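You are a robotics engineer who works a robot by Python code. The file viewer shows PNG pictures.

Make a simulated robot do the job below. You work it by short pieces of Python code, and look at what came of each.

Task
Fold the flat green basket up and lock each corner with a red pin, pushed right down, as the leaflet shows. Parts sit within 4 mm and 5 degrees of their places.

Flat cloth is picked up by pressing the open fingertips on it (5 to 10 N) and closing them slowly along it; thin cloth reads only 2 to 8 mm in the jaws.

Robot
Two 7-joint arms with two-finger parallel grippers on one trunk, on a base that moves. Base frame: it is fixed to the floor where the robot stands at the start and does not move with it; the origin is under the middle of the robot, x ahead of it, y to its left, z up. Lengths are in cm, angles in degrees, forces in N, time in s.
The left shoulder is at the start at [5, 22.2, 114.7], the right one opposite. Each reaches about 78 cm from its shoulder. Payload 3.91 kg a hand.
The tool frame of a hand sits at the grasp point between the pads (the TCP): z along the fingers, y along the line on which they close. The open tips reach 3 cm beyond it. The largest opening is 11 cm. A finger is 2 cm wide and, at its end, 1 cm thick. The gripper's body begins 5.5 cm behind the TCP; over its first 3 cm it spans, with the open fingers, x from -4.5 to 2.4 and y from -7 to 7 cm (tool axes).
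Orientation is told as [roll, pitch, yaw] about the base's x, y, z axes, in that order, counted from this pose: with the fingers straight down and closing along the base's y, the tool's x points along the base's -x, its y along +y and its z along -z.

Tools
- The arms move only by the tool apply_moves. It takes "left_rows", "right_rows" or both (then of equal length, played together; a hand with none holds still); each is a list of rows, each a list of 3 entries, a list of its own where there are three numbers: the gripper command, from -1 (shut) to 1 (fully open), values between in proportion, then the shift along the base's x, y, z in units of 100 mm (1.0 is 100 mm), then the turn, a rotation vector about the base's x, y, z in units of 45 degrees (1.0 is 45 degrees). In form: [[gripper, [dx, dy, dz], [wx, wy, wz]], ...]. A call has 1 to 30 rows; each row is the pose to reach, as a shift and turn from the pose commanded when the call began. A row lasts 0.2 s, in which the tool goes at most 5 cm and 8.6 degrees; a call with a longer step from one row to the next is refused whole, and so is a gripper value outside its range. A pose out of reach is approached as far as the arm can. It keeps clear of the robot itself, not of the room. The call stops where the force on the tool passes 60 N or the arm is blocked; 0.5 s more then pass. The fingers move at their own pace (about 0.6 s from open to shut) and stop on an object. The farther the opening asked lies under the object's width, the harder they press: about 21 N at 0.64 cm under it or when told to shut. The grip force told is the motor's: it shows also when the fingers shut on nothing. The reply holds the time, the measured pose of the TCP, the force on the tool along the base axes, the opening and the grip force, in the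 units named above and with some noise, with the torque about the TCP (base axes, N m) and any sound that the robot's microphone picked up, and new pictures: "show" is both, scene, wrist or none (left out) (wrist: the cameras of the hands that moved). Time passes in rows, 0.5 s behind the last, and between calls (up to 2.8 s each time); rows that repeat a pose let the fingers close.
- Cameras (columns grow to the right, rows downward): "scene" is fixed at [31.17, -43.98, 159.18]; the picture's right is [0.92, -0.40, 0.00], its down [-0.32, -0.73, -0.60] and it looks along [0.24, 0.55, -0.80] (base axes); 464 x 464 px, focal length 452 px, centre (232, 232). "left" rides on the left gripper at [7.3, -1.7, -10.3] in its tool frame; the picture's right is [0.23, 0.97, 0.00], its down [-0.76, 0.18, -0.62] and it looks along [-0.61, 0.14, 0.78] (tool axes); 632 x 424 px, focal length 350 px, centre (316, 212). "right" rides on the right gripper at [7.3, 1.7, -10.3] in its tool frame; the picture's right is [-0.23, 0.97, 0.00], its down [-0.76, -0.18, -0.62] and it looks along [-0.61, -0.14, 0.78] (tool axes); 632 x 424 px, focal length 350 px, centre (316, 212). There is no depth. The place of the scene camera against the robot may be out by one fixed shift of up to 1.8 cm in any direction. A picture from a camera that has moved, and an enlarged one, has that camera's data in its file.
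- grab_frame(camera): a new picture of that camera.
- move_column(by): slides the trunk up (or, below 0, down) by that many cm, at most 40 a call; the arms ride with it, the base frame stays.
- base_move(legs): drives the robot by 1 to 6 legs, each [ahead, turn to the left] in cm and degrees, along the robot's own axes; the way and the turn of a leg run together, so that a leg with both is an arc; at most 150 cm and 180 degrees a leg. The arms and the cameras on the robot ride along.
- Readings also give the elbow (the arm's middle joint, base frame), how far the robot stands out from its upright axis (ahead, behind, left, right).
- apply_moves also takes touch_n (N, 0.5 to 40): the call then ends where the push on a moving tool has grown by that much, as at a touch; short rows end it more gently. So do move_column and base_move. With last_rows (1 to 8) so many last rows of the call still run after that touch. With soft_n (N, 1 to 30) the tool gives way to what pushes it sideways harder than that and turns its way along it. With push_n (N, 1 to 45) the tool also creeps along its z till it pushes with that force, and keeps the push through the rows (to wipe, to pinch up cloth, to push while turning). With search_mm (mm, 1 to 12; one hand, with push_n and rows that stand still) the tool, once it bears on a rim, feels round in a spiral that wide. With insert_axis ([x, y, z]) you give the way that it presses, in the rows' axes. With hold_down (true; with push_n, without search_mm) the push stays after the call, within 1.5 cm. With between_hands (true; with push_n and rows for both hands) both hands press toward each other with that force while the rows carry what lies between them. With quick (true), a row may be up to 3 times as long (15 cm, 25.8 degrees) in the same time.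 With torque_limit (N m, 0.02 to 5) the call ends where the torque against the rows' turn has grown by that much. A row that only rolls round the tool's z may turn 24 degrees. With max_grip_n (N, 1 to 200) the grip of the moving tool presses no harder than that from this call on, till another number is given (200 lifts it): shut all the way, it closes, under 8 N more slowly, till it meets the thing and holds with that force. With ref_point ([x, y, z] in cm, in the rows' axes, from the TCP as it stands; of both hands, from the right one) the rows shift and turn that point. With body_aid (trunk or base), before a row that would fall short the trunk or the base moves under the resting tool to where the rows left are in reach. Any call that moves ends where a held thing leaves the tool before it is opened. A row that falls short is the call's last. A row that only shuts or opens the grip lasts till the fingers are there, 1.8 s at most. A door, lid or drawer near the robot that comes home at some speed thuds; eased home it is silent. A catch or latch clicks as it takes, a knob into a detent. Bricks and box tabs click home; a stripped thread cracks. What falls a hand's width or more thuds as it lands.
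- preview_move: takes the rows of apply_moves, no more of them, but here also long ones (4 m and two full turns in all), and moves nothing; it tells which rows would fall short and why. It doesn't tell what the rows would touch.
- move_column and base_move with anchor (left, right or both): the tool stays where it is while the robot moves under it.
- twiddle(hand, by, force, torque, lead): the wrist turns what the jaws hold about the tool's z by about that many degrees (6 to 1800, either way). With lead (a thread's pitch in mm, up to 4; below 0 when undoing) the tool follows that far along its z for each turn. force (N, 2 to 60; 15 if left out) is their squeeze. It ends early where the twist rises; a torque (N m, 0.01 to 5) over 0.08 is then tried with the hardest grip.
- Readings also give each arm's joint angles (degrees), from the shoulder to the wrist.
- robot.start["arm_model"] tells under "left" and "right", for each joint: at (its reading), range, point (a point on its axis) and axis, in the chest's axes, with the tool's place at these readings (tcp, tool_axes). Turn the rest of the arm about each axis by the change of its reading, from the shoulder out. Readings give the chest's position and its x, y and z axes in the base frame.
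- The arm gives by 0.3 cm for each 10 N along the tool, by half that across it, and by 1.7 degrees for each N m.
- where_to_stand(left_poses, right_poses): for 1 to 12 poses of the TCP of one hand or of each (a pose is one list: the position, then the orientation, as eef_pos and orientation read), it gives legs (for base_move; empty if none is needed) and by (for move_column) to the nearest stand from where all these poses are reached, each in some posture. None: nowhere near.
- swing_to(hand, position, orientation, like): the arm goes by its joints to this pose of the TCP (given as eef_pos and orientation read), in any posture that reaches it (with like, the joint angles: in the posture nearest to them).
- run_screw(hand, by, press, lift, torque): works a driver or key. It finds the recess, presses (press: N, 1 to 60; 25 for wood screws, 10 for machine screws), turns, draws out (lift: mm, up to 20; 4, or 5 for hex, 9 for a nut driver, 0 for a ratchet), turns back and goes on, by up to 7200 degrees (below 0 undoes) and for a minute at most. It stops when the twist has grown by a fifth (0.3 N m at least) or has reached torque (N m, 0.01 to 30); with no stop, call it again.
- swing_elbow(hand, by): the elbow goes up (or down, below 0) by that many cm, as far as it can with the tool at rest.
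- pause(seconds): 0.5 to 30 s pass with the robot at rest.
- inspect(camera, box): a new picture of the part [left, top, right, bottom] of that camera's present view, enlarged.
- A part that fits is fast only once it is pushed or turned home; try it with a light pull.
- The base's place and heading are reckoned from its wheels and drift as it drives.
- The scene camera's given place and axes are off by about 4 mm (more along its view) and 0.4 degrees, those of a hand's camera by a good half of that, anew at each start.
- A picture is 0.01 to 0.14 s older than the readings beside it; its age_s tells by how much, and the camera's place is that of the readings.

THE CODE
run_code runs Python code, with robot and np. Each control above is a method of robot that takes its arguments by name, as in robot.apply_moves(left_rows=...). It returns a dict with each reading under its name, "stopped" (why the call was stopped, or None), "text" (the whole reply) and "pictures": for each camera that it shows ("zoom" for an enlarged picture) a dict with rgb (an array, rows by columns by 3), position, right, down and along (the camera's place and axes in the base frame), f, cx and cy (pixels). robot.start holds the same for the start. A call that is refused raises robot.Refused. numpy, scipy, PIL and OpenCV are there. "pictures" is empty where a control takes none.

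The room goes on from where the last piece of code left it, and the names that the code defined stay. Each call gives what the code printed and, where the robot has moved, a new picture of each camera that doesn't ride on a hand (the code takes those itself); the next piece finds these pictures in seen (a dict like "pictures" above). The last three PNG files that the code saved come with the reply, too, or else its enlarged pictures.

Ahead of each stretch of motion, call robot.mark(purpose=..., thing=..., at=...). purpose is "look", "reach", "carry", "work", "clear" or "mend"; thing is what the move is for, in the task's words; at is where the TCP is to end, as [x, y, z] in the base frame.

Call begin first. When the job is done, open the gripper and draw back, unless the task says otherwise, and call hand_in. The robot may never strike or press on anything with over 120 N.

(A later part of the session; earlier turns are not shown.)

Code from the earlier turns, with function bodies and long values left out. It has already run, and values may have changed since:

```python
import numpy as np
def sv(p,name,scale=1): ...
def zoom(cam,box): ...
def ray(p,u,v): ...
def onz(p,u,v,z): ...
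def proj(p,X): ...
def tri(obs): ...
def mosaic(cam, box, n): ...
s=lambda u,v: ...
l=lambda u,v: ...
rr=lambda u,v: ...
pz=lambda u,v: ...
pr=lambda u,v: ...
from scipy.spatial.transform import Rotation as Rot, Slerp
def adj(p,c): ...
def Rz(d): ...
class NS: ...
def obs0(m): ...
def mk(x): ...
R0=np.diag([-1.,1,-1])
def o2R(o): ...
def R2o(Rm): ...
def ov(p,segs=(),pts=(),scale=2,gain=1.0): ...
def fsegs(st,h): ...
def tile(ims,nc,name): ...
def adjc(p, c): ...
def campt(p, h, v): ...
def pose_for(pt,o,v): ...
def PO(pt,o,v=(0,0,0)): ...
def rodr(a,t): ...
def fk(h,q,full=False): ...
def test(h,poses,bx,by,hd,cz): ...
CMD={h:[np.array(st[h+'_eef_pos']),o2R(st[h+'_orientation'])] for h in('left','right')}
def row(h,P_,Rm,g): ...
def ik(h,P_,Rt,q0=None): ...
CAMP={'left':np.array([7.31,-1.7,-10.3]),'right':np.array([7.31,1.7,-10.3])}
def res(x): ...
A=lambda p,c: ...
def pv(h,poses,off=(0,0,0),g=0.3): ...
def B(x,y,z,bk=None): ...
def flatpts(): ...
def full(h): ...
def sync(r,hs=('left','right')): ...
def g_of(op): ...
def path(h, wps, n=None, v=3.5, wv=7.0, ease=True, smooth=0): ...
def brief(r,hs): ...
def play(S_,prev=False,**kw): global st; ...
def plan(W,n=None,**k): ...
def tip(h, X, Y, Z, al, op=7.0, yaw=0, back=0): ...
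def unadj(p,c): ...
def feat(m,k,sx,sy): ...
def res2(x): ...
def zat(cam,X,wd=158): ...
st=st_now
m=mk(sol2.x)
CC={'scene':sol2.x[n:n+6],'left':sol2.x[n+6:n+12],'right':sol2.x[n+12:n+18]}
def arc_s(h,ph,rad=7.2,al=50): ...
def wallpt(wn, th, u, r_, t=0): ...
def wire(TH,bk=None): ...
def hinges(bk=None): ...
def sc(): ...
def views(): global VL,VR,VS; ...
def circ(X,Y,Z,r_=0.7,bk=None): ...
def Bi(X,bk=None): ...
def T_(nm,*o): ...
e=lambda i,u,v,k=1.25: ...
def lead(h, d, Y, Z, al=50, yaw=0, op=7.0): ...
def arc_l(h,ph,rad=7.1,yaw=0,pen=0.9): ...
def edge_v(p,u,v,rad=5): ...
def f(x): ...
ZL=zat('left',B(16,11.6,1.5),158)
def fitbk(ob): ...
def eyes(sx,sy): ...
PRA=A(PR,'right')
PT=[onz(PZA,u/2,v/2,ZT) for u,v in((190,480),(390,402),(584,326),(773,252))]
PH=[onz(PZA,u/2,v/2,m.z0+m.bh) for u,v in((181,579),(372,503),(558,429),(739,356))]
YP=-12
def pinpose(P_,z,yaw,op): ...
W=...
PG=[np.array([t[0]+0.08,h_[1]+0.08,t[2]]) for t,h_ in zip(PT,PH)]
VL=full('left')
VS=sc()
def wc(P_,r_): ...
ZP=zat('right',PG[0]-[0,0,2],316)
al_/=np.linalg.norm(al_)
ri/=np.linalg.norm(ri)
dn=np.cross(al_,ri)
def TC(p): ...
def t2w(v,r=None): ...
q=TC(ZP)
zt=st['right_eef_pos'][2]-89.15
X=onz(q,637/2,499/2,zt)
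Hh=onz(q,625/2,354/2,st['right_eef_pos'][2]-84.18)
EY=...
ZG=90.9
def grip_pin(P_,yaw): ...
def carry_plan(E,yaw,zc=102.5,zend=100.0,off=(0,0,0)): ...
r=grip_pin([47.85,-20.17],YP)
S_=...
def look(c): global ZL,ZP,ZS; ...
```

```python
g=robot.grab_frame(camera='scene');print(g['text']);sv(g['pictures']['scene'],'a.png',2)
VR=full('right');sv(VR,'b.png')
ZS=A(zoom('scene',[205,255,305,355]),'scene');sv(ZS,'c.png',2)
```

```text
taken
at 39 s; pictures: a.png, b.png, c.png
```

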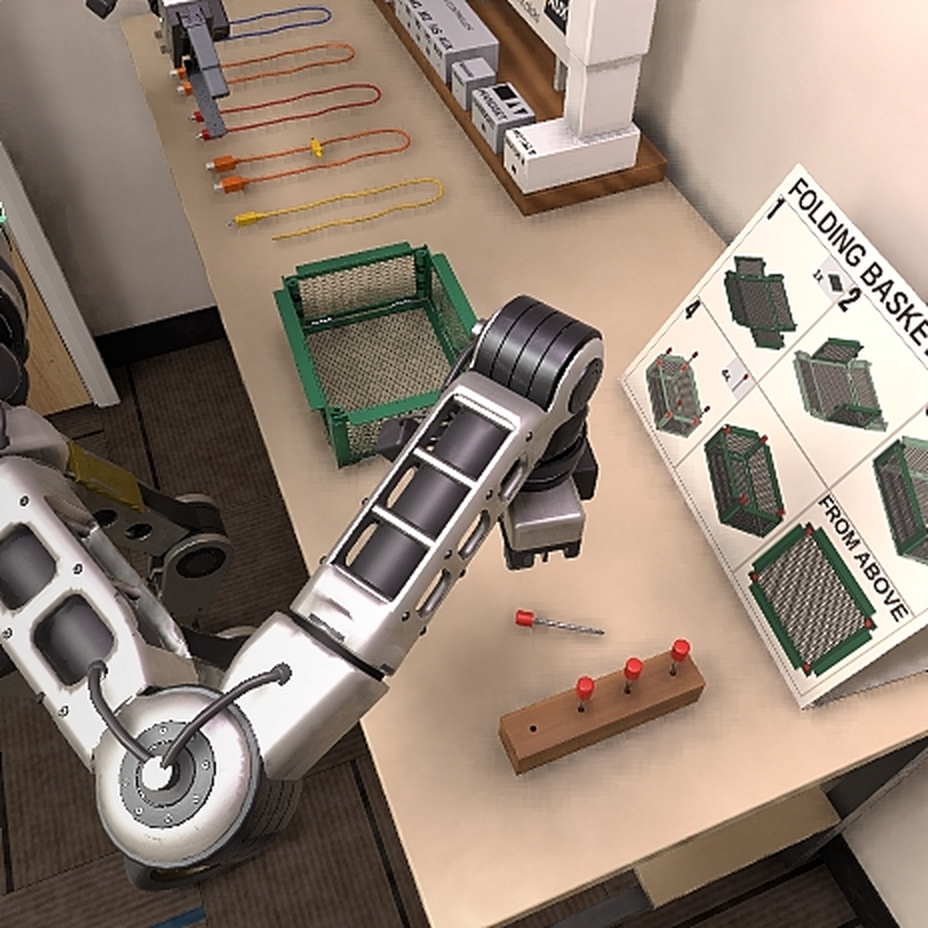

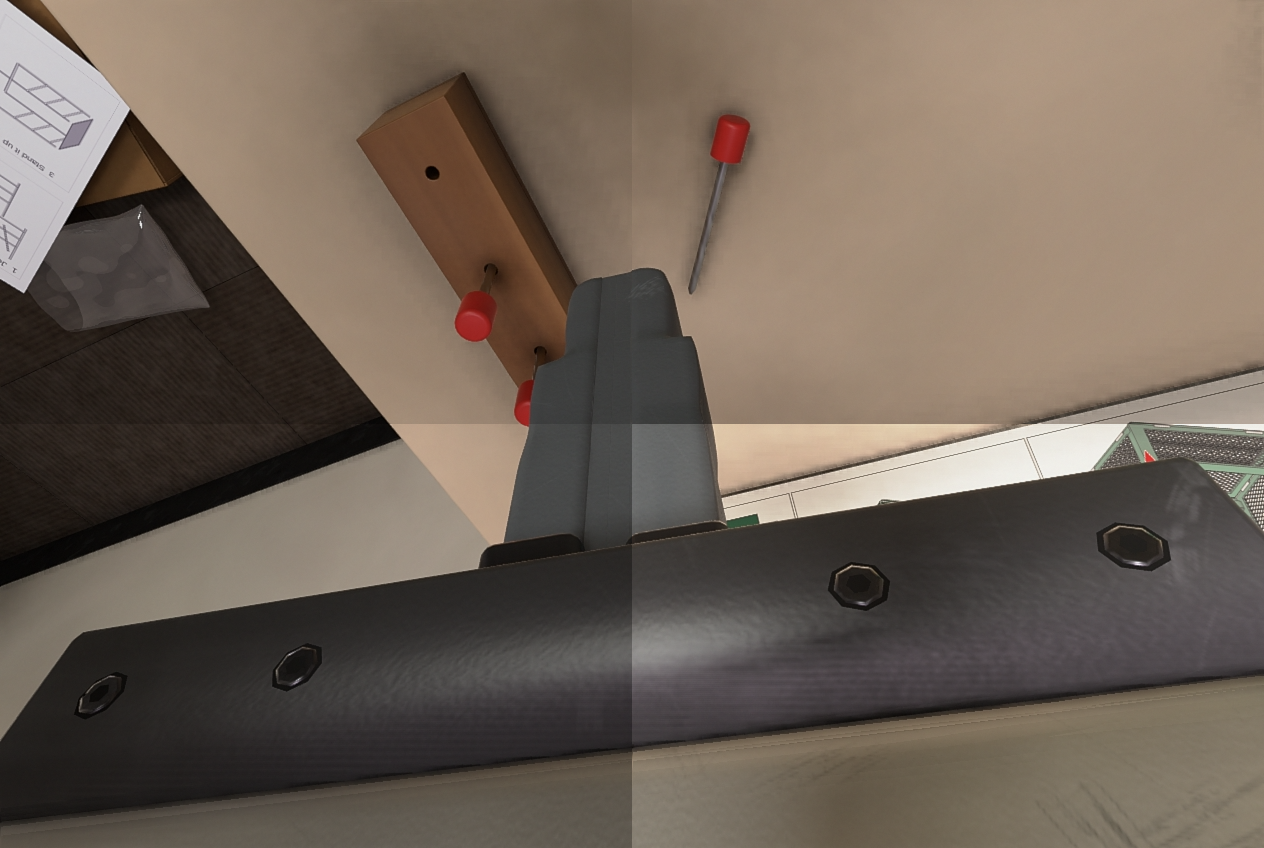

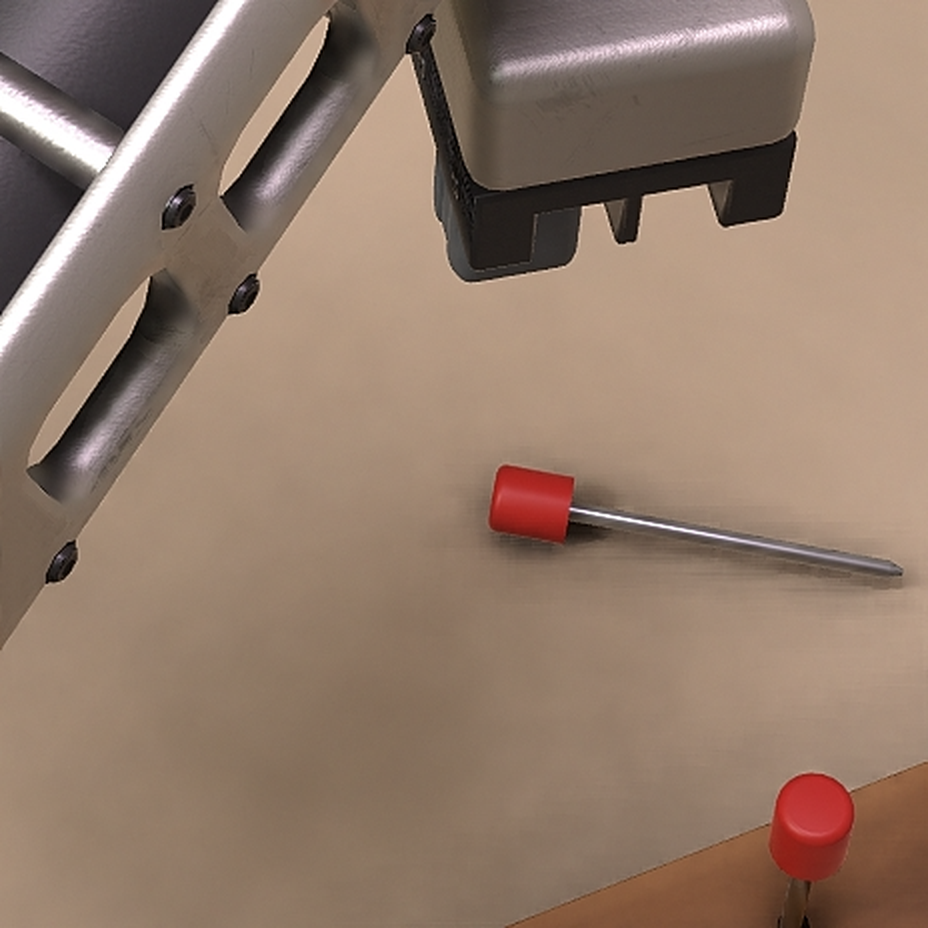

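```python
Z2=A(zoom('scene',[205,255,305,355]),'scene')
def redc(p,box=None):
    a=p['rgb'].astype(float);mk_=(a[...,0]>2.0*a[...,1])&(a[...,0]>2.0*a[...,2])&(a[...,0]>40)
    if box: mm=np.zeros_like(mk_);mm[box[1]:box[3],box[0]:box[2]]=1;mk_&=mm
    v,u=np.nonzero(mk_);return np.array([u.mean()+.5,v.mean()+.5,len(u),v.min(),v.max()])
print(redc(ZS,[200,200,330,300]),redc(Z2,[200,200,330,300]))
ZG=90.72
def goto_pin(P_,yaw,via=()):
    wp=list(via)+[pinpose(P_,95.0,yaw,3.4),pinpose(P_,93.0,yaw,3.4)]
    s_=path('right',wp,v=3.6,smooth=0.5)
    s_+=[pinpose(P_,z,yaw,3.4) for z in(92.0,91.3,90.9,ZG)]+[pinpose(P_,ZG,yaw,0)]
    return {'right':s_}
PG=[p+[0.02,0.06,0] for p in PG]
S_=goto_pin(PG[1],-8)
if play(S_,prev=True):
    robot.mark(purpose='reach',thing='red pin',at=S_['right'][-1][0].tolist()); r=play(S_)
    HB=[240,50,398,156]
    H0=zoom('right',[240,90,398,196])
    P0,R0_=CMD['right'];S_={'right':[(P0+[0,0,d],R0_,-1.0) for d in(0.3,0.9,1.6,2.2,2.5)]}
    robot.mark(purpose='carry',thing='red pin',at=S_['right'][-1][0].tolist());play(S_)
    H1=zoom('right',[240,90,398,196]);print(redc(H0),redc(H1))
    tile([ov(H0,scale=1.2,gain=1.4),ov(H1,scale=1.2,gain=1.4)],2,'a.png')
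```

```text
[ 265.89  251.94 1301.    233.    271.  ] [ 265.91  251.95 1304.    233.    271.  ]
every row is in reach
t 41.9 stopped: None ["right joints allow a turn about the tool's z of: [330.0, -10.0]"]
right [52.28, -20.34, 90.62] [-0.3, 0.2, -8.1] err [-0.06 -0.04 -0.1 ] F [0.9, 0.1, 0.5] M [0.01, 0.0, 0.04] op 1.27 21.6 q [49.2, 75.4, -49.7, 90.2, -99.6, 90.7, -159.4]
t 43.2 stopped: None ["right joints allow a turn about the tool's z of: [330.0, -10.0]"]
right [52.31, -20.38, 93.09] [-0.3, 0.2, -8.0] err [-0.03 -0.08 -0.13] F [0.5, 0.8, -0.4] M [0.02, -0.02, 0.01] op 1.27 21.3 q [51.8, 75.8, -48.4, 90.9, -98.9, 94.7, -159.2]
[  291.59   305.46 18798.     209.     397.  ] [  291.9    305.58 18602.      72.     397.  ]
at 43 s; pictures: scene, a.png
```

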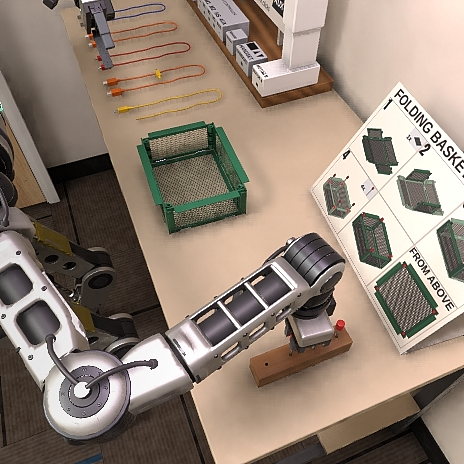

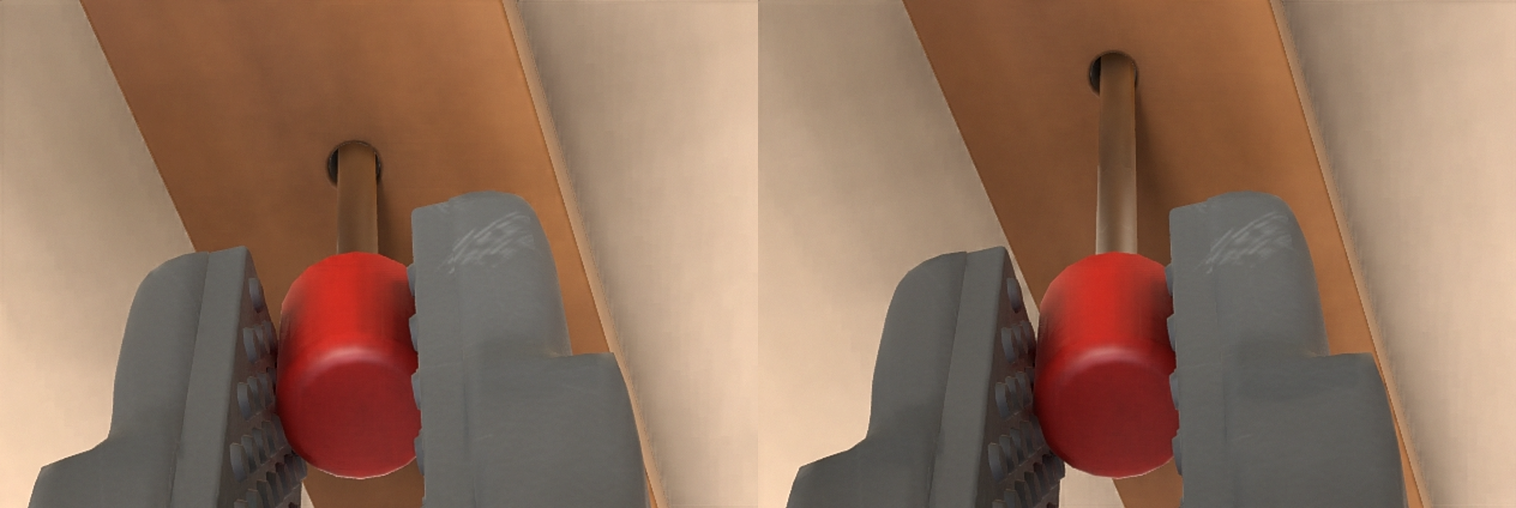

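```python
H2=zoom('right',[240,90,398,196]);print(redc(H2))
def carry_plan(E,yaw,zc=102.0,zend=99.9,off=(0,0,0),v=3.0):
    P0,R0_=CMD['right'];R1_=o2R([0,0,yaw]);Pe=np.array([E[0],E[1],zend])+off
    d=Pe-P0;d[2]=0;d/=np.linalg.norm(d)
    wp=[(np.r_[P0[:2],97.5],R0_,-1.0),(np.r_[P0[:2]+d[:2]*12,zc],R0_,-1.0),(np.r_[Pe[:2]-d[:2]*3,zc],R1_,-1.0),(Pe,R1_,-1.0)]
    n_=min(30,path('right',wp,'?',v=v))
    return {'right':path('right',wp,n_,v=v,smooth=0.6)}
S_=carry_plan(EY[(1,1)],10)
if abs(redc(H2)[1]-redc(H1)[1])<2 and play(S_,prev=True):
    robot.mark(purpose='carry',thing='red pin',at=S_['right'][-1][0].tolist()); play(S_)
    print(redc(zoom('right',[240,90,398,196])))
    look((1,1))
```

```text
[  291.96   305.41 18570.     210.     397.  ]
every row is in reach
t 48.9 stopped: None ["right joints allow a turn about the tool's z of: [300.0, -40.0]"]
right [60.23, 35.09, 99.96] [0.3, 0.0, 9.8] err [ 0.18 -0.27  0.06] F [0.6, 0.2, -0.2] M [-0.01, 0.03, -0.01] op 1.27 21.1 q [91.6, -9.3, -82.7, 50.3, -93.0, 96.2, -129.0]
[  294.19   304.18 15364.     211.     397.  ]
at 49 s; pictures: scene, a.png, b.png, c.png
```

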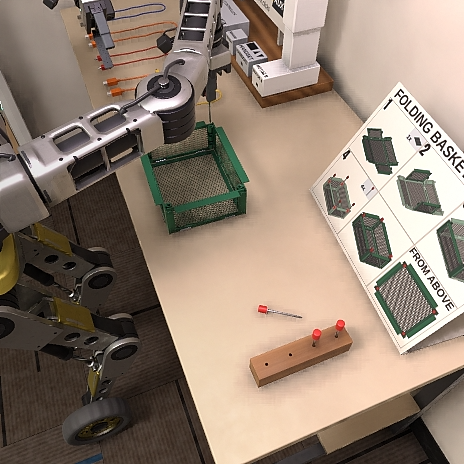

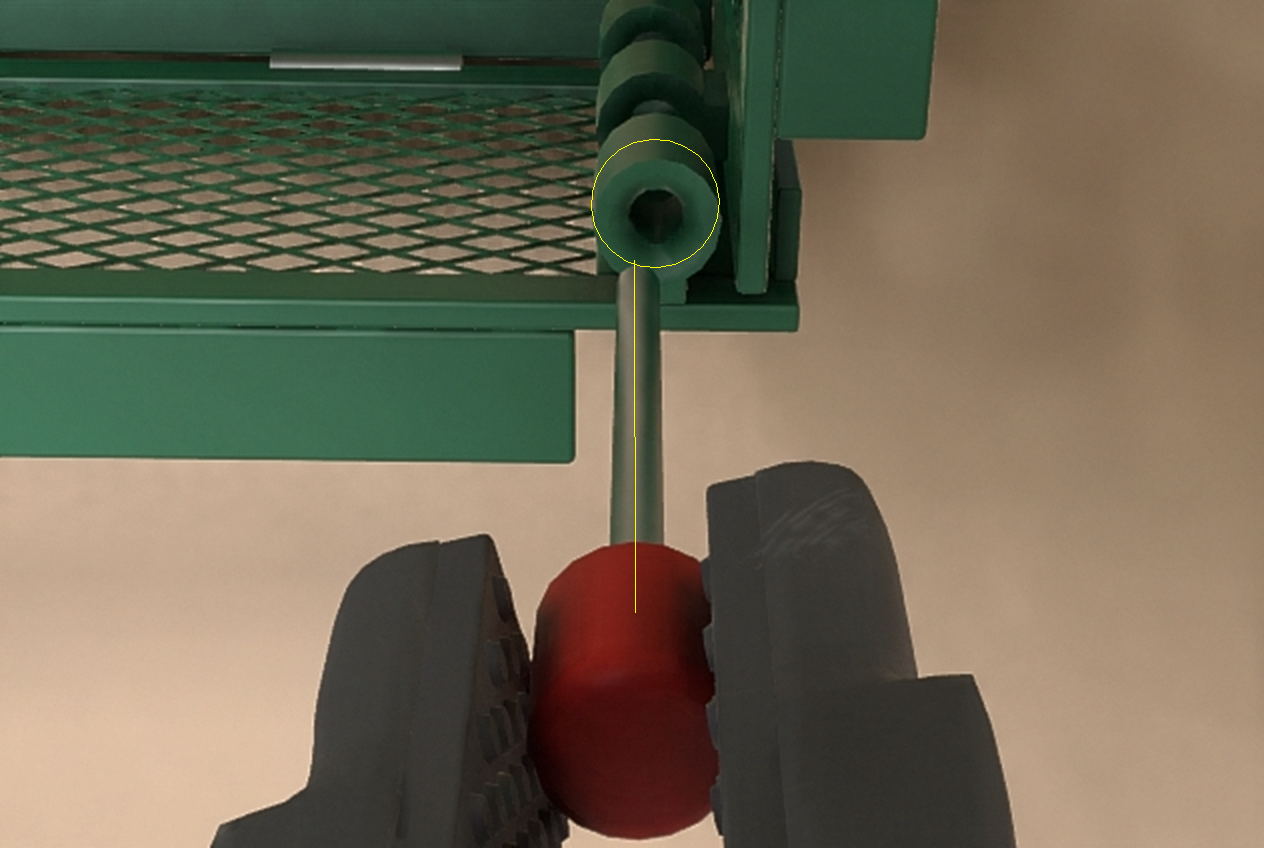

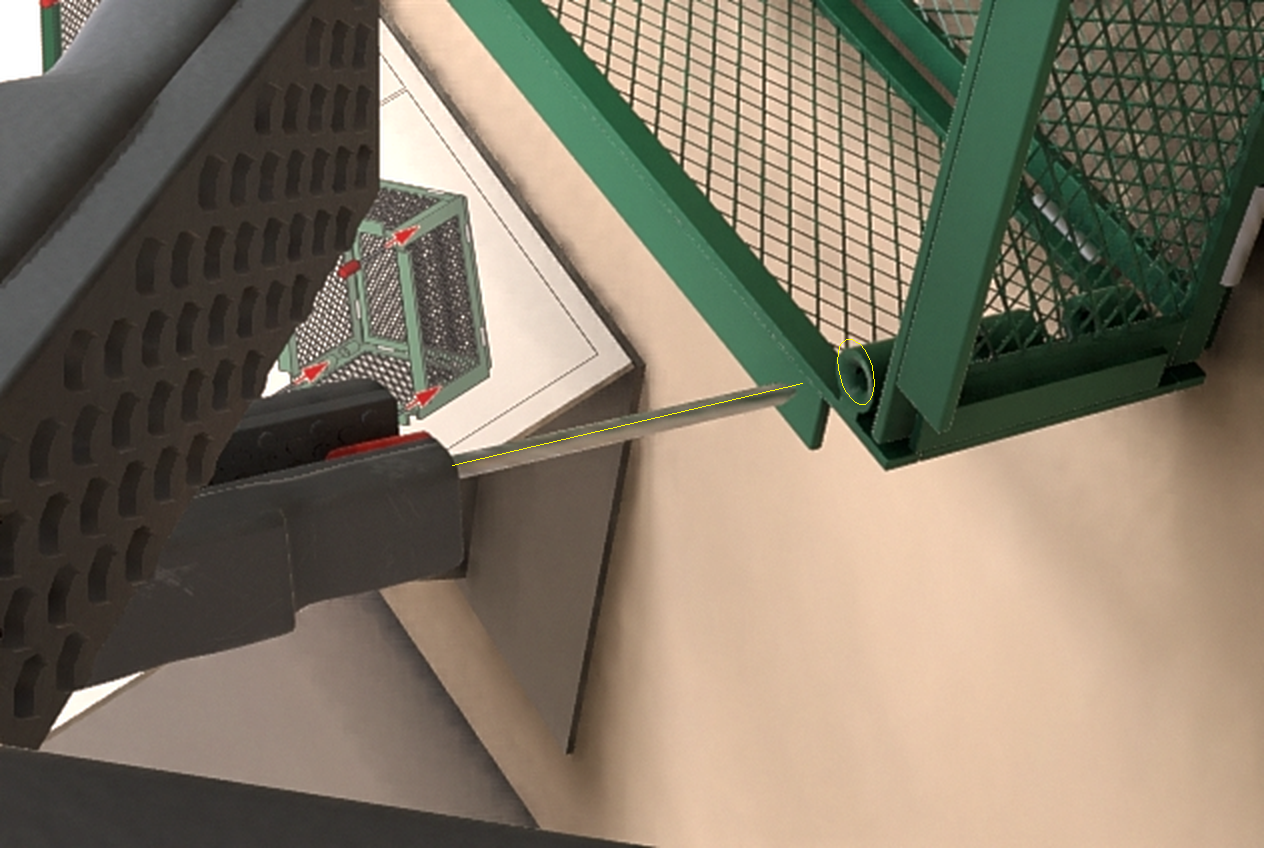

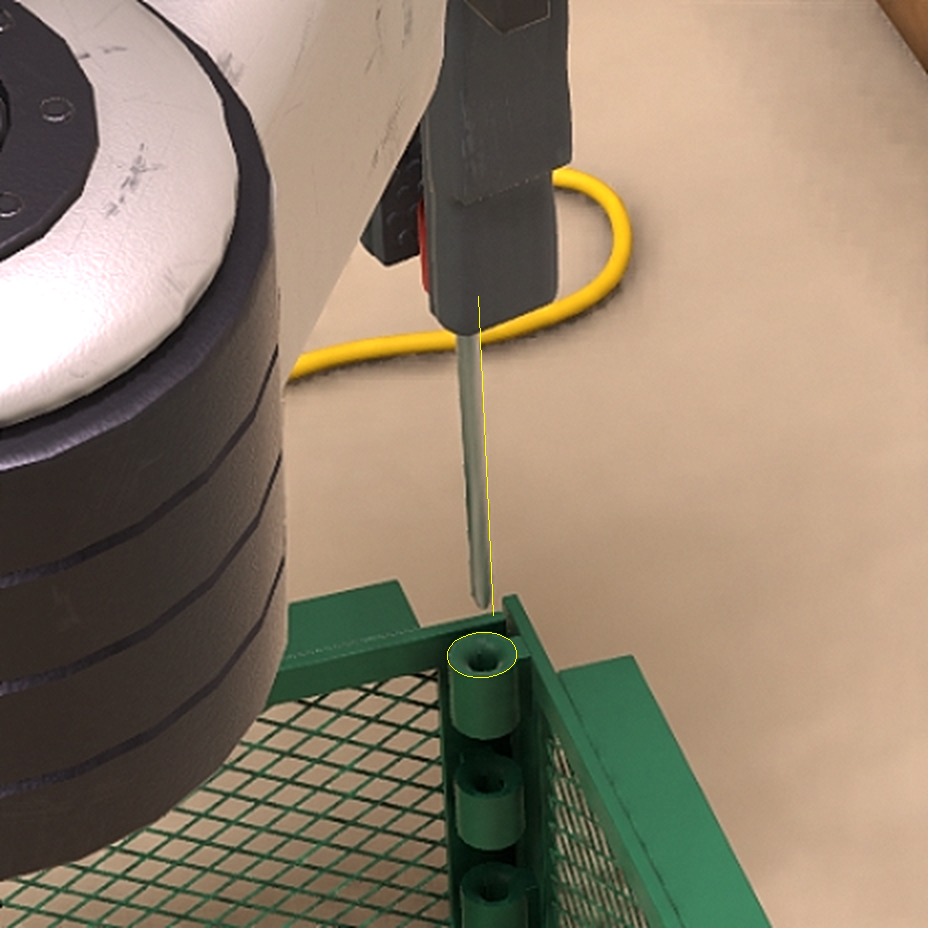

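```python
def rel(E,ob):
    # ob: (picture, eye pixel, tip pixel); tip offset from the eye, free of each camera's pointing error
    o=[(p,)+tuple(proj(p,E)+(np.array(t)-np.array(e_))) for p,e_,t in ob];X,er=tri(o);print('tip-eye',X-E,np.array(er));return X-E
h2=lambda u,v:(u/2,v/2)
rel(EY[(1,1)],[(ZP,h2(658,222),h2(638,268)),(ZL,h2(855,379),h2(802,389)),(ZS,h2(484,657),h2(482,609))])
def look2(c,gain=1.5):
    global ZP,ZL,ZS
    E=EY[c];ZP=zat('right',E+[0,0,1],106);ZL=zat('left',E+[0,0,1.5],106);ZS=zat('scene',E+[0,0,1.5],50)
    tile([ov(p,scale=1,gain=gain) for p in(ZP,ZL,ZS)],3,'a.png')
look2((1,1))
```

```text
tip-eye [ 0.01 -0.13  1.12] [0.08 0.05 0.06]
at 49 s; pictures: a.png
```

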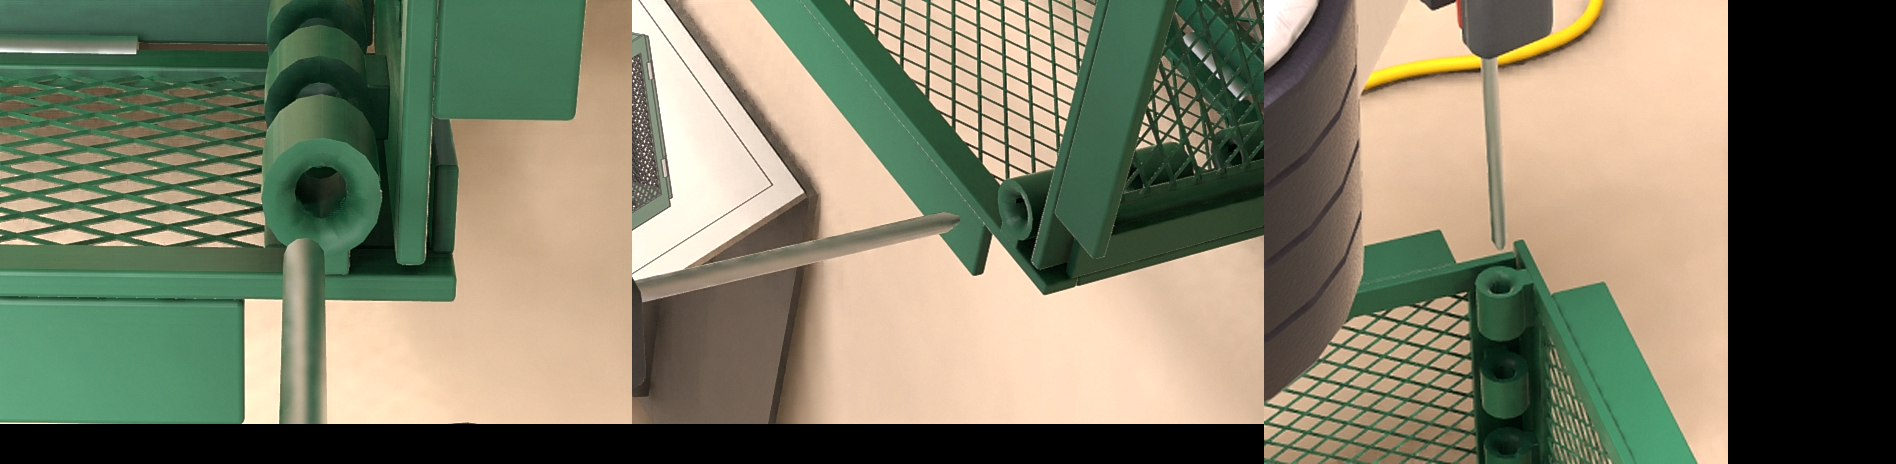

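```python
def insert(dxy,zend,touch=7):
    P0,R0_=CMD['right'];P1=P0+[dxy[0],dxy[1],-0.6];Pe=np.r_[P1[:2],zend]
    robot.mark(purpose='work',thing='red pin',at=Pe.tolist())
    return play({'right':path('right',[(P1,R0_,-1.0),(Pe,R0_,-1.0)],v=0.5)},touch_n=touch)
r=insert([-0.02,0.15],91.95)
look2((1,1))
```

```text
t 53.3 stopped: None ["right joints allow a turn about the tool's z of: [300.0, -40.0]"]
right [59.93, 35.43, 91.87] [0.3, 0.0, 9.9] err [-0.1  -0.08 -0.08] F [0.3, -0.3, 0.2] M [-0.01, 0.01, -0.01] op 1.27 20.8 q [83.9, -9.6, -87.4, 50.0, -96.7, 88.7, -129.1]
at 53 s; pictures: scene, a.png
```

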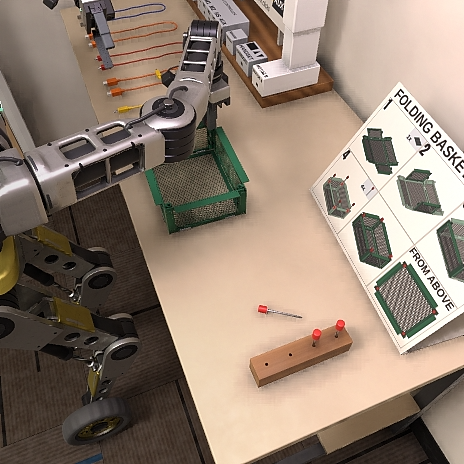

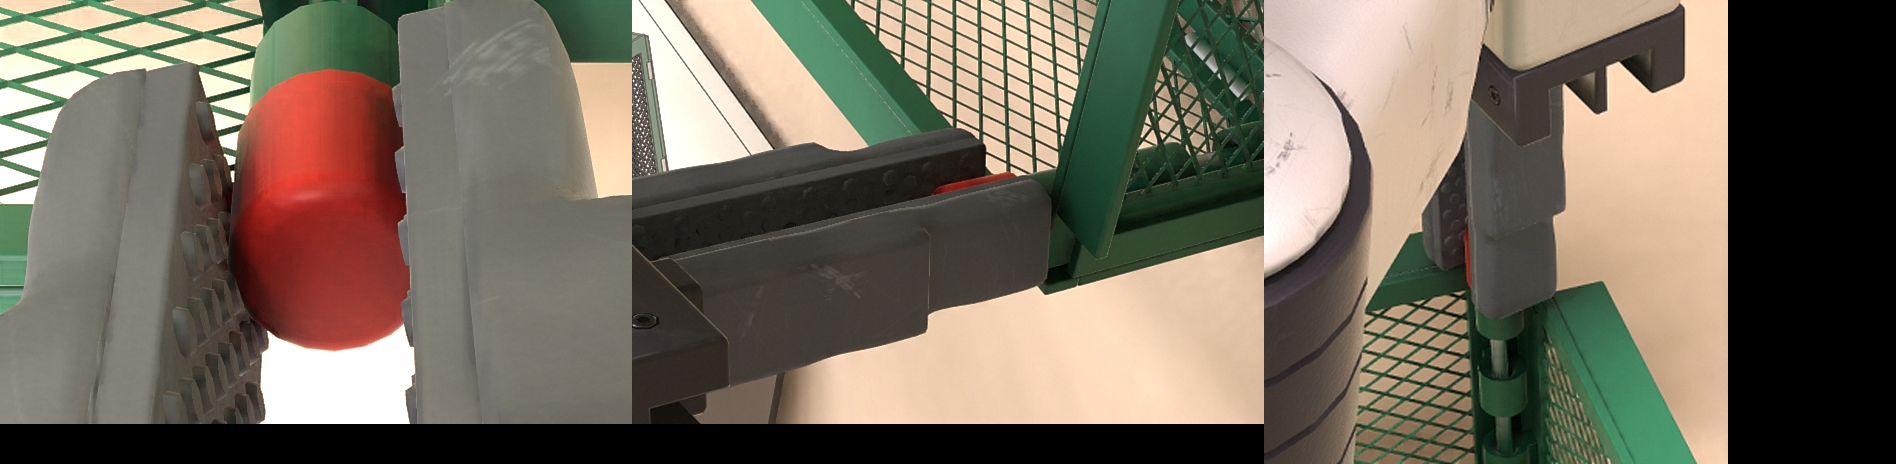

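```python
def release(up=2.6):
    P0,R0_=CMD['right'];g=g_of(3.0)
    robot.mark(purpose='clear',thing='red pin',at=(P0+[0,0,up]).tolist())
    return play({'right':[(P0,R0_,g)]+[(P0+[0,0,up*f],R0_,g) for f in(0.1,0.4,0.8,1)]})
release(); look2((1,1))
ZL=zat('left',EY[(1,1)],106);ZS=zat('scene',EY[(1,1)]-[0,0,3],46)
sg=[wc(EY[(1,1)],.7),wc(EY[(1,1)]+[0,0,1.6],.7)]
tile([ov(ZL,scale=2,gain=1.4),ov(ZS,scale=1.8,gain=1.4)],2,'b.png')
```

```text
t 55.0 stopped: None ["right joints allow a turn about the tool's z of: [300.0, -40.0]"]
right [60.06, 35.52, 94.5] [-0.1, 0.4, 9.9] err [ 0.03  0.01 -0.05] F [0.6, -0.3, -0.3] M [0.03, 0.03, 0.03] op 2.98 0.1 q [86.6, -10.0, -86.2, 49.7, -95.2, 91.5, -129.1]
at 55 s; pictures: scene, a.png
```

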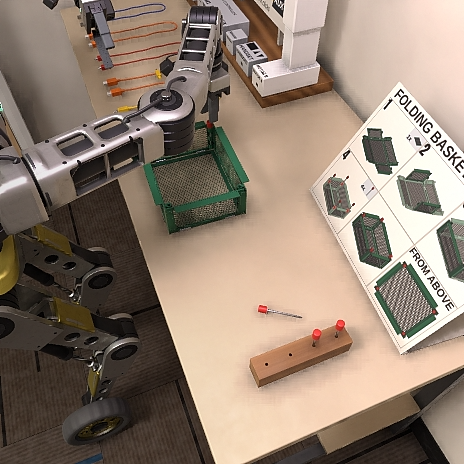

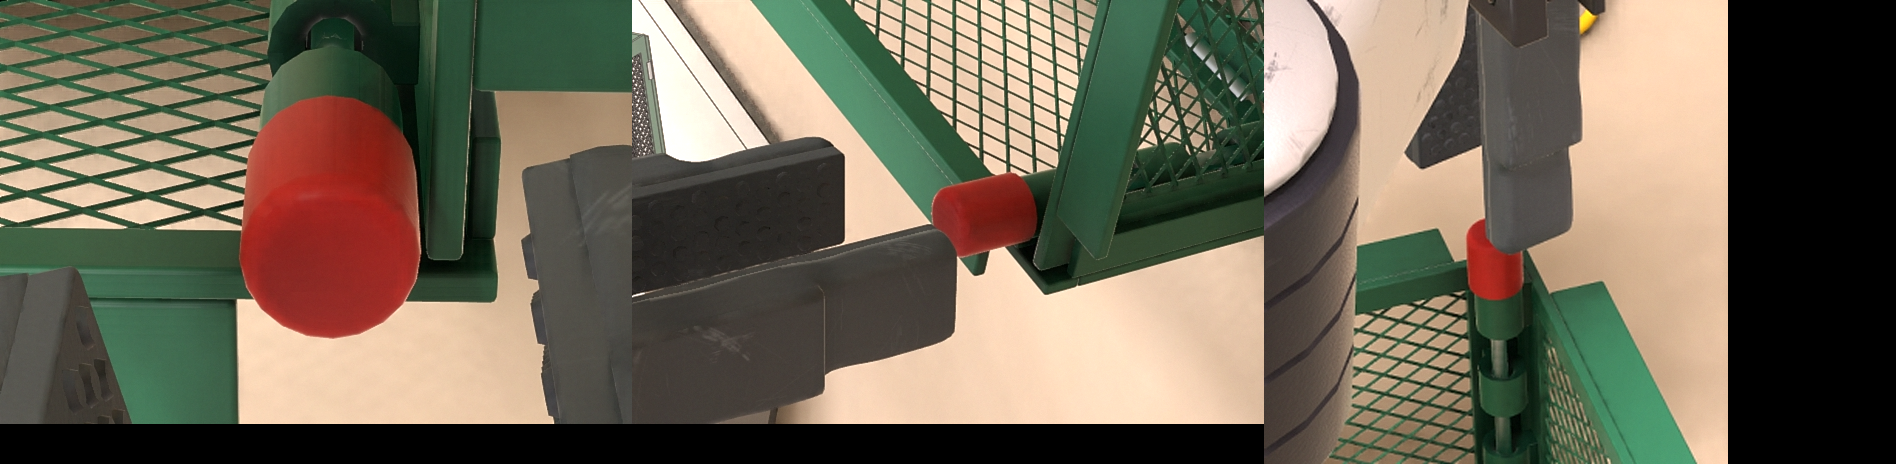

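```python
def fetch(i,c,yawp,yawc):
    P0,R0_=CMD['right']
    S_=goto_pin(PG[i],yawp,via=[(np.r_[P0[0],P0[1]-4,97.0],R0_,g_of(3.4)),(np.r_[PG[i][0],PG[i][1]+4,97.0],o2R([0,0,yawp]),g_of(3.4))])
    print(len(S_['right']))
    if len(S_['right'])>30 or not play(S_,prev=True): return
    robot.mark(purpose='reach',thing='red pin',at=S_['right'][-1][0].tolist()); r=play(S_)
    H0=zoom('right',[240,90,398,196]);rc=redc(H0);print(rc);ov(H0,scale=1,gain=1.4).save('b.png')
    if not(1.1<r['right_opening']<1.5 and abs(rc[4]-397)<26): return
    S_=carry_plan(EY[c],yawc)
    if play(S_,prev=True):
        robot.mark(purpose='carry',thing='red pin',at=S_['right'][-1][0].tolist()); play(S_)
        print(redc(zoom('right',[240,90,398,196])))
def goto_pin(P_,yaw,via=()):
    wp=list(via)+[pinpose(P_,95.0,yaw,3.4),pinpose(P_,93.0,yaw,3.4)]
    s_=path('right',wp,v=4.0,smooth=0.5)
    s_+=[pinpose(P_,z,yaw,3.4) for z in(92.0,91.3,90.9,ZG)]+[pinpose(P_,ZG,yaw,0)]
    return {'right':s_}
fetch(2,(-1,1),-18,10)
```

```text
24
every row is in reach
t 60.4 stopped: None ["right joints allow a turn about the tool's z of: [320.0, -20.0]"]
right [56.82, -20.52, 90.68] [0.0, 0.1, -18.2] err [ 0.03 -0.09 -0.04] F [-0.5, -0.4, 0.4] M [0.02, 0.0, 0.0] op 1.28 21.0 q [76.6, 69.6, -81.1, 77.9, -93.7, 85.5, -152.4]
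[  292.72   304.17 17995.     209.     397.  ]
every row is in reach
t 66.4 stopped: None ["right joints allow a turn about the tool's z of: [270.0, -70.0]"]
right [44.71, 36.41, 99.86] [-0.2, 0.1, 9.9] err [-0.05 -0.11 -0.04] F [1.0, 0.1, -0.1] M [-0.03, 0.0, 0.0] op 1.28 21.2 q [91.5, -3.0, -83.8, 90.2, -88.4, 96.3, -95.1]
[  295.06   304.94 14638.     211.     396.  ]
at 66 s; pictures: scene, b.png
```

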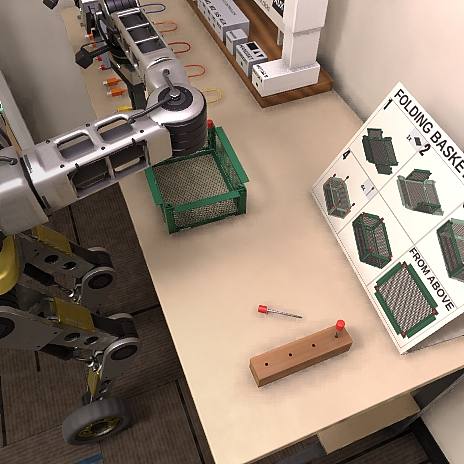

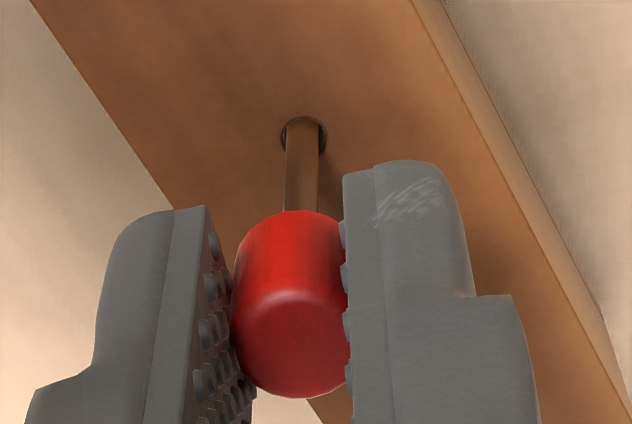

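```python
look2((-1,1))
```

```text
at 66 s; pictures: a.png
```

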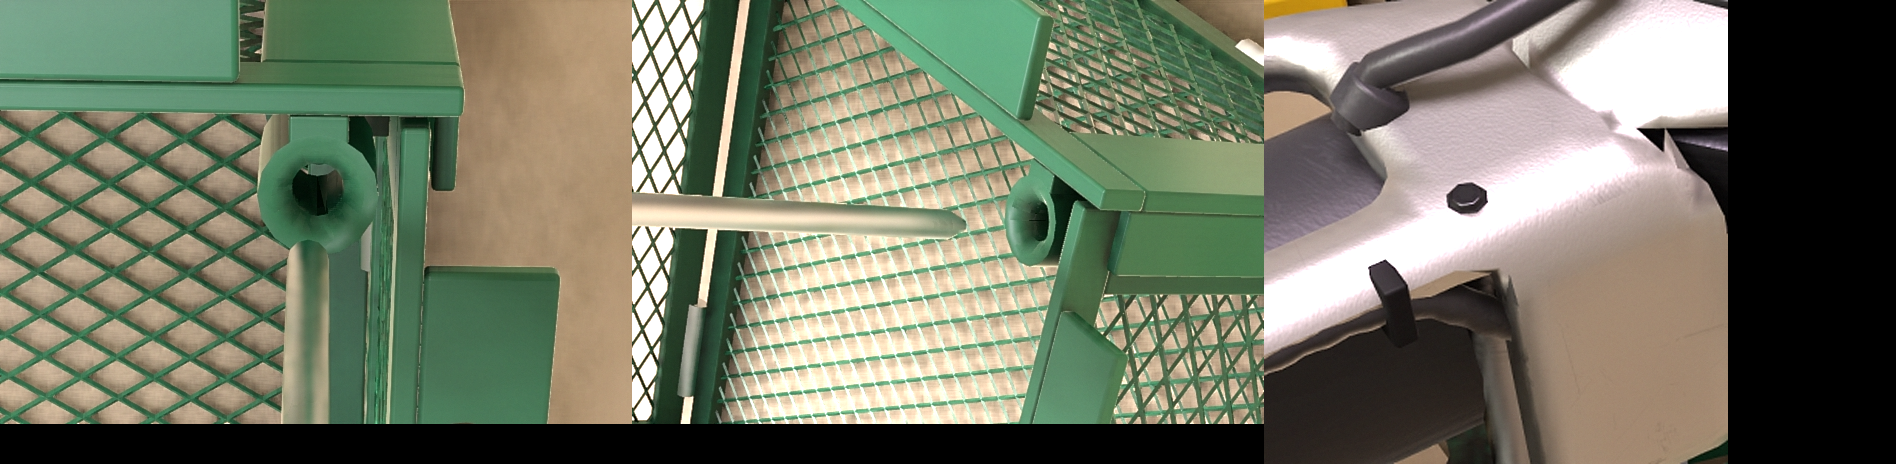

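```python
d=rel(EY[(-1,1)],[(ZP,(317,195),(308,243)),(ZL,(1030-632,219),(964-632,225))])
if np.abs(d[:2]).max()<0.4:
    r=insert(-d[:2],91.95)
    if not r['stopped']: release()
look2((-1,1))
```

```text
tip-eye [ 0.12 -0.09  1.11] [0.03 0.03]
t 70.8 stopped: None ["right joints allow a turn about the tool's z of: [270.0, -70.0]"]
right [44.63, 36.52, 92.0] [-0.1, 0.1, 10.0] err [-0.01 -0.09  0.05] F [0.5, 0.0, -0.7] M [-0.01, 0.01, 0.01] op 1.28 20.3 q [84.3, -2.7, -91.4, 90.4, -95.7, 89.1, -95.3]
t 72.4 stopped: None ["right joints allow a turn about the tool's z of: [270.0, -70.0]"]
right [44.68, 36.56, 94.84] [-0.1, 0.1, 10.0] err [ 0.04 -0.05  0.29] F [0.4, 0.7, -0.4] M [-0.03, -0.03, -0.03] op 2.95 0.0 q [86.8, -2.8, -88.9, 91.0, -93.1, 91.4, -94.9]
at 72 s; pictures: scene, a.png
```

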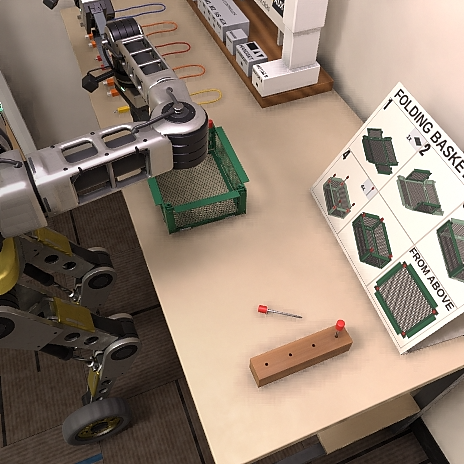

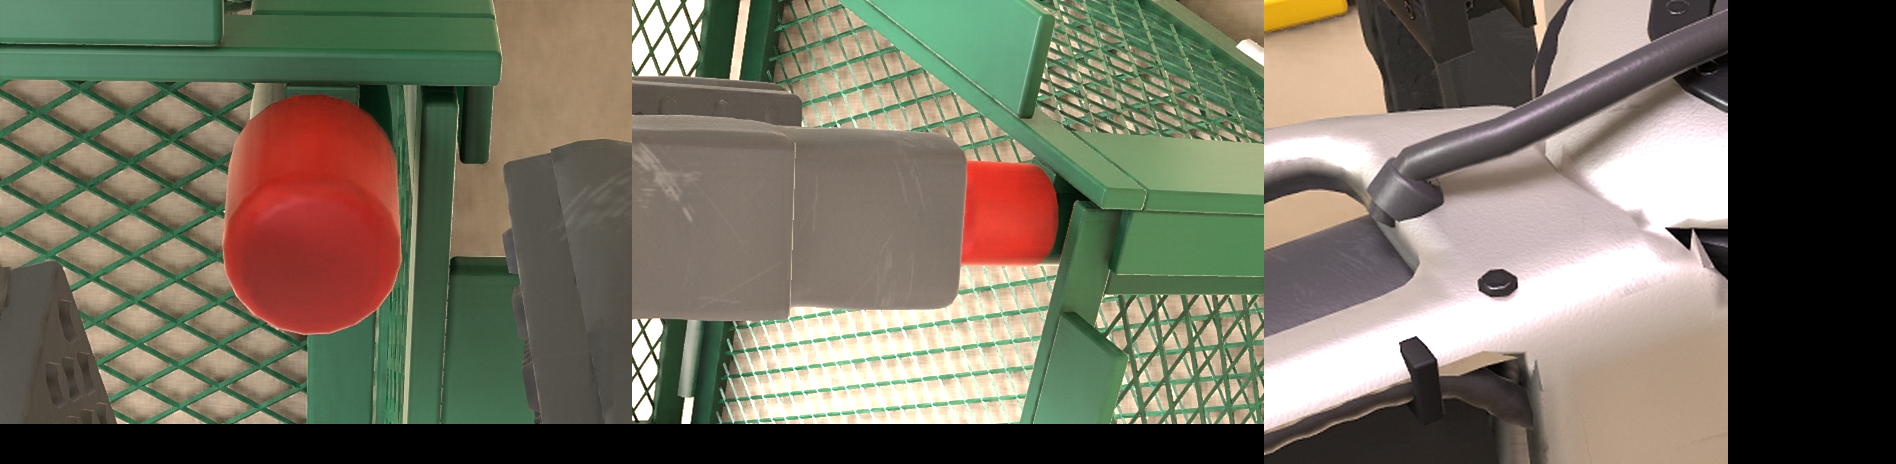

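```python
Z2=A(zoom('scene',[250,285,310,345]),'scene');ov(Z2,scale=2).save('a.png')
Z3=A(zoom('scene',[205,255,305,355]),'scene');print(redc(Z3,[200,200,330,300]))
HC,e1=tri([(Z3,265.9,251.95),(VR,730,139)]);TP,e2=tri([(Z3,451.5,286),(VR,691,293)]);print(HC,TP,e1,e2,np.linalg.norm(TP-HC))
print(onz(Z3,265.9,251.95,80.24+.65),onz(Z3,451.5,286,80.24+.17))
hd=np.degrees(np.arctan2(*(TP-HC)[[1,0]]));print(hd)
def Rtilt(yaw,pitch): return Rz(yaw)@Rot.from_euler('y',pitch,degrees=True).as_matrix()@R0   # pitch<0: fingers point ahead
q0=np.array([49.2,75.4,-49.7,90.2,-99.6,90.7,-159.4])
def loc(P_,Rm): return Rz(-1.3)@(P_-np.array(st['chest position'])),Rz(-1.3)@Rm
for beta in(0,15):
    Rp_=Rtilt(hd,-beta);Pp=HC-Rp_@[0,0,2.45];qp,e_,mg=ik('right',*loc(Pp,Rp_),q0);print('pick',beta,qp,round(e_,2),round(mg))
    for c in((1,-1),(-1,-1)):
        for h_ in(45,60,75,90,110):
            Ri=Rtilt(h_+180,90-beta-3.5);Pi=EY[c]+[0,0,1]-Ri@[0,0,2.45]
            o=[]
            for qs in(qp,[20,60,-20,100,0,40,-90],[20,60,-20,100,-150,40,-150],[20,60,-20,100,-50,-40,-100]):
                q_,e_,mg=ik('right',*loc(Pi,Ri),qs);o.append((q_.round(),round(e_,1),round(mg)))
            print(' ',c,h_,[x for x in o if x[1]<.3][:3])
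```

```text
[ 267.78  251.6  1317.    232.    271.  ]
[52.68 -9.18 80.86] [ 58.99 -13.47  80.55] [0.11721472706719865, 0.11721472706719001] [0.050812332196722904, 0.05081233219670188] 7.637513357108846
[52.55 -9.22 80.89] [ 58.99 -13.44  80.41]
-34.28354172552734
pick 0 [  56.9    66.78  -71.47   98.97 -104.43   80.   -113.06] 0.0 35
  (1, -1) 45 [(array([  9.,  48., -37., 111., -43.,   4., -94.]), np.float64(0.0), 33), (array([  8.,  47., -35., 111., -52.,   5., -86.]), np.float64(0.0), 33), (array([ -2.,  32., -17., 111., -89.,  22., -60.]), np.float64(0.0), 33)]
  (1, -1) 60 [(array([  24.,   54.,  -50.,  100.,  -16.,   23., -113.]), np.float64(0.0), 44), (array([ 17.,  50., -39., 100., -35.,  26., -98.]), np.float64(0.0), 44), (array([  6.,  35., -17., 100., -67.,  40., -78.]), np.float64(0.0), 44)]
  (1, -1) 75 [(array([  34.,   51.,  -56.,   87.,  -22.,   45., -106.]), np.float64(0.0), 57), (array([  32.,   50.,  -52.,   87.,  -26.,   45., -104.]), np.float64(0.0), 57), (array([ 18.,  37., -24.,  87., -54.,  57., -87.]), np.float64(0.0), 57)]
  (1, -1) 90 [(array([  43.,   44.,  -59.,   71.,  -27.,   67., -104.]), np.float64(0.0), 48), (array([  40.,   42.,  -53.,   71.,  -32.,   68., -101.]), np.float64(0.0), 47), (array([ 32.,  36., -34.,  71., -47.,  74., -93.]), np.float64(0.0), 41)]
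  (1, -1) 110 [(array([  70.,   30., -104.,   42.,   -0.,   94., -120.]), np.float64(0.0), 21), (array([  70.,   30., -104.,   42.,   -0.,   94., -120.]), np.float64(0.0), 21), (array([  70.,   30., -104.,   42.,   -0.,   94., -120.]), np.float64(0.0), 21)]
  (-1, -1) 45 [(array([ -32.,   46.,  -19.,  133.,  -19.,    3., -137.]), np.float64(0.0), 11), (array([ -31.,   46.,  -19.,  133.,  -19.,    3., -137.]), np.float64(0.0), 11), (array([ -32.,   45.,  -18.,  133.,  -34.,    3., -122.]), np.float64(0.0), 11)]
  (-1, -1) 60 [(array([ -21.,   57.,  -23.,  127.,  -26.,   17., -119.]), np.float64(0.0), 17), (array([ -19.,   60.,  -26.,  127.,  -17.,   16., -127.]), np.float64(0.0), 17), (array([-29.,  34.,  -4., 127., -71.,  36., -83.]), np.float64(0.0), 17)]
  (-1, -1) 75 [(array([  -8.,   59.,  -28.,  119.,  -34.,   35., -106.]), np.float64(0.0), 25), (array([  -4.,   62.,  -33.,  119.,  -27.,   33., -112.]), np.float64(0.0), 25), (array([-17.,  43., -10., 119., -58.,  48., -88.]), np.float64(0.0), 25)]
  (-1, -1) 90 [(array([   6.,   57.,  -35.,  109.,  -37.,   54., -101.]), np.float64(0.0), 35), (array([  10.,   59.,  -40.,  109.,  -33.,   52., -104.]), np.float64(0.0), 35), (array([ -1.,  49., -22., 109., -48.,  60., -92.]), np.float64(0.0), 35)]
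  (-1, -1) 110 [(array([  29.,   52.,  -51.,   94.,  -35.,   75., -101.]), np.float64(0.0), 40), (array([ 26.,  50., -48.,  94., -38.,  76., -99.]), np.float64(0.0), 39), (array([ 20.,  46., -38.,  94., -44.,  80., -95.]), np.float64(0.0), 35)]
pick 15 [  65.09   70.93  -86.59  111.41 -120.71   71.8   -97.55] 0.0 33
  (1, -1) 45 [(array([ 63.,  63., -96., 117., -31., -15., -79.]), np.float64(0.0), 27), (array([  47.,   63.,  -78.,  117.,   -8.,  -13., -108.]), np.float64(0.0), 27), (array([   3.,   33.,  -16.,  117., -122.,   39.,  -24.]), np.float64(0.0), 27)]
  (1, -1) 60 [(array([ 42.,  61., -67., 107., -54.,  15., -66.]), np.float64(0.0), 37), (array([ 30.,  57., -50., 107., -70.,  22., -55.]), np.float64(0.0), 37), (array([ 12.,  40., -21., 107., -91.,  43., -49.]), np.float64(0.0), 37)]
  (1, -1) 75 [(array([ 50.,  57., -71.,  95., -35.,  36., -87.]), np.float64(0.0), 49), (array([ 39.,  54., -55.,  95., -49.,  41., -79.]), np.float64(0.0), 49), (array([ 22.,  39., -24.,  95., -74.,  58., -66.]), np.float64(0.0), 49)]
  (1, -1) 90 [(array([ 55.,  50., -72.,  80., -34.,  58., -93.]), np.float64(0.0), 57), (array([ 42.,  45., -50.,  80., -51.,  65., -85.]), np.float64(0.0), 50), (array([ 34.,  38., -33.,  80., -64.,  73., -79.]), np.float64(0.0), 42)]
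  (1, -1) 110 [(array([  80.,   35., -112.,   56.,   -7.,   80., -116.]), np.float64(0.0), 35), (array([  80.,   35., -112.,   56.,   -7.,   80., -116.]), np.float64(0.0), 35), (array([  80.,   35., -112.,   56.,   -7.,   80., -116.]), np.float64(0.0), 35)]
  (-1, -1) 45 [(array([   6.,   72.,  -58.,  143.,  -34.,  -26., -102.]), np.float64(0.0), 1), (array([  -4.,   69.,  -47.,  143.,  -27.,  -23., -111.]), np.float64(0.0), 1), (array([ -33.,   26.,   -5.,  143., -129.,   38.,  -32.]), np.float64(0.0), 1)]
  (-1, -1) 60 [(array([ 28.,  78., -73., 136., -57.,  -5., -73.]), np.float64(0.0), 8), (array([ 26.,  77., -71., 136., -54.,  -5., -76.]), np.float64(0.0), 8), (array([ -24.,   45.,   -7.,  136., -102.,   35.,  -45.]), np.float64(0.0), 8)]
  (-1, -1) 75 [(array([ 10.,  72., -45., 127., -51.,  23., -81.]), np.float64(0.0), 17), (array([ -0.,  67., -32., 127., -61.,  28., -73.]), np.float64(0.0), 17), (array([-12.,  51., -12., 127., -78.,  45., -63.]), np.float64(0.0), 17)]
  (-1, -1) 90 [(array([ 20.,  66., -46., 117., -48.,  44., -85.]), np.float64(0.0), 27), (array([ 16.,  64., -42., 117., -51.,  46., -83.]), np.float64(0.0), 27), (array([  0.,  48., -16., 117., -69.,  63., -71.]), np.float64(0.0), 27)]
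  (-1, -1) 110 [(array([ 45.,  59., -68., 103., -40.,  64., -95.]), np.float64(0.0), 41), (array([ 39.,  58., -60., 103., -44.,  67., -92.]), np.float64(0.0), 41), (array([ 21.,  47., -32., 103., -60.,  80., -81.]), np.float64(0.0), 35)]
at 72 s; pictures: a.png
```

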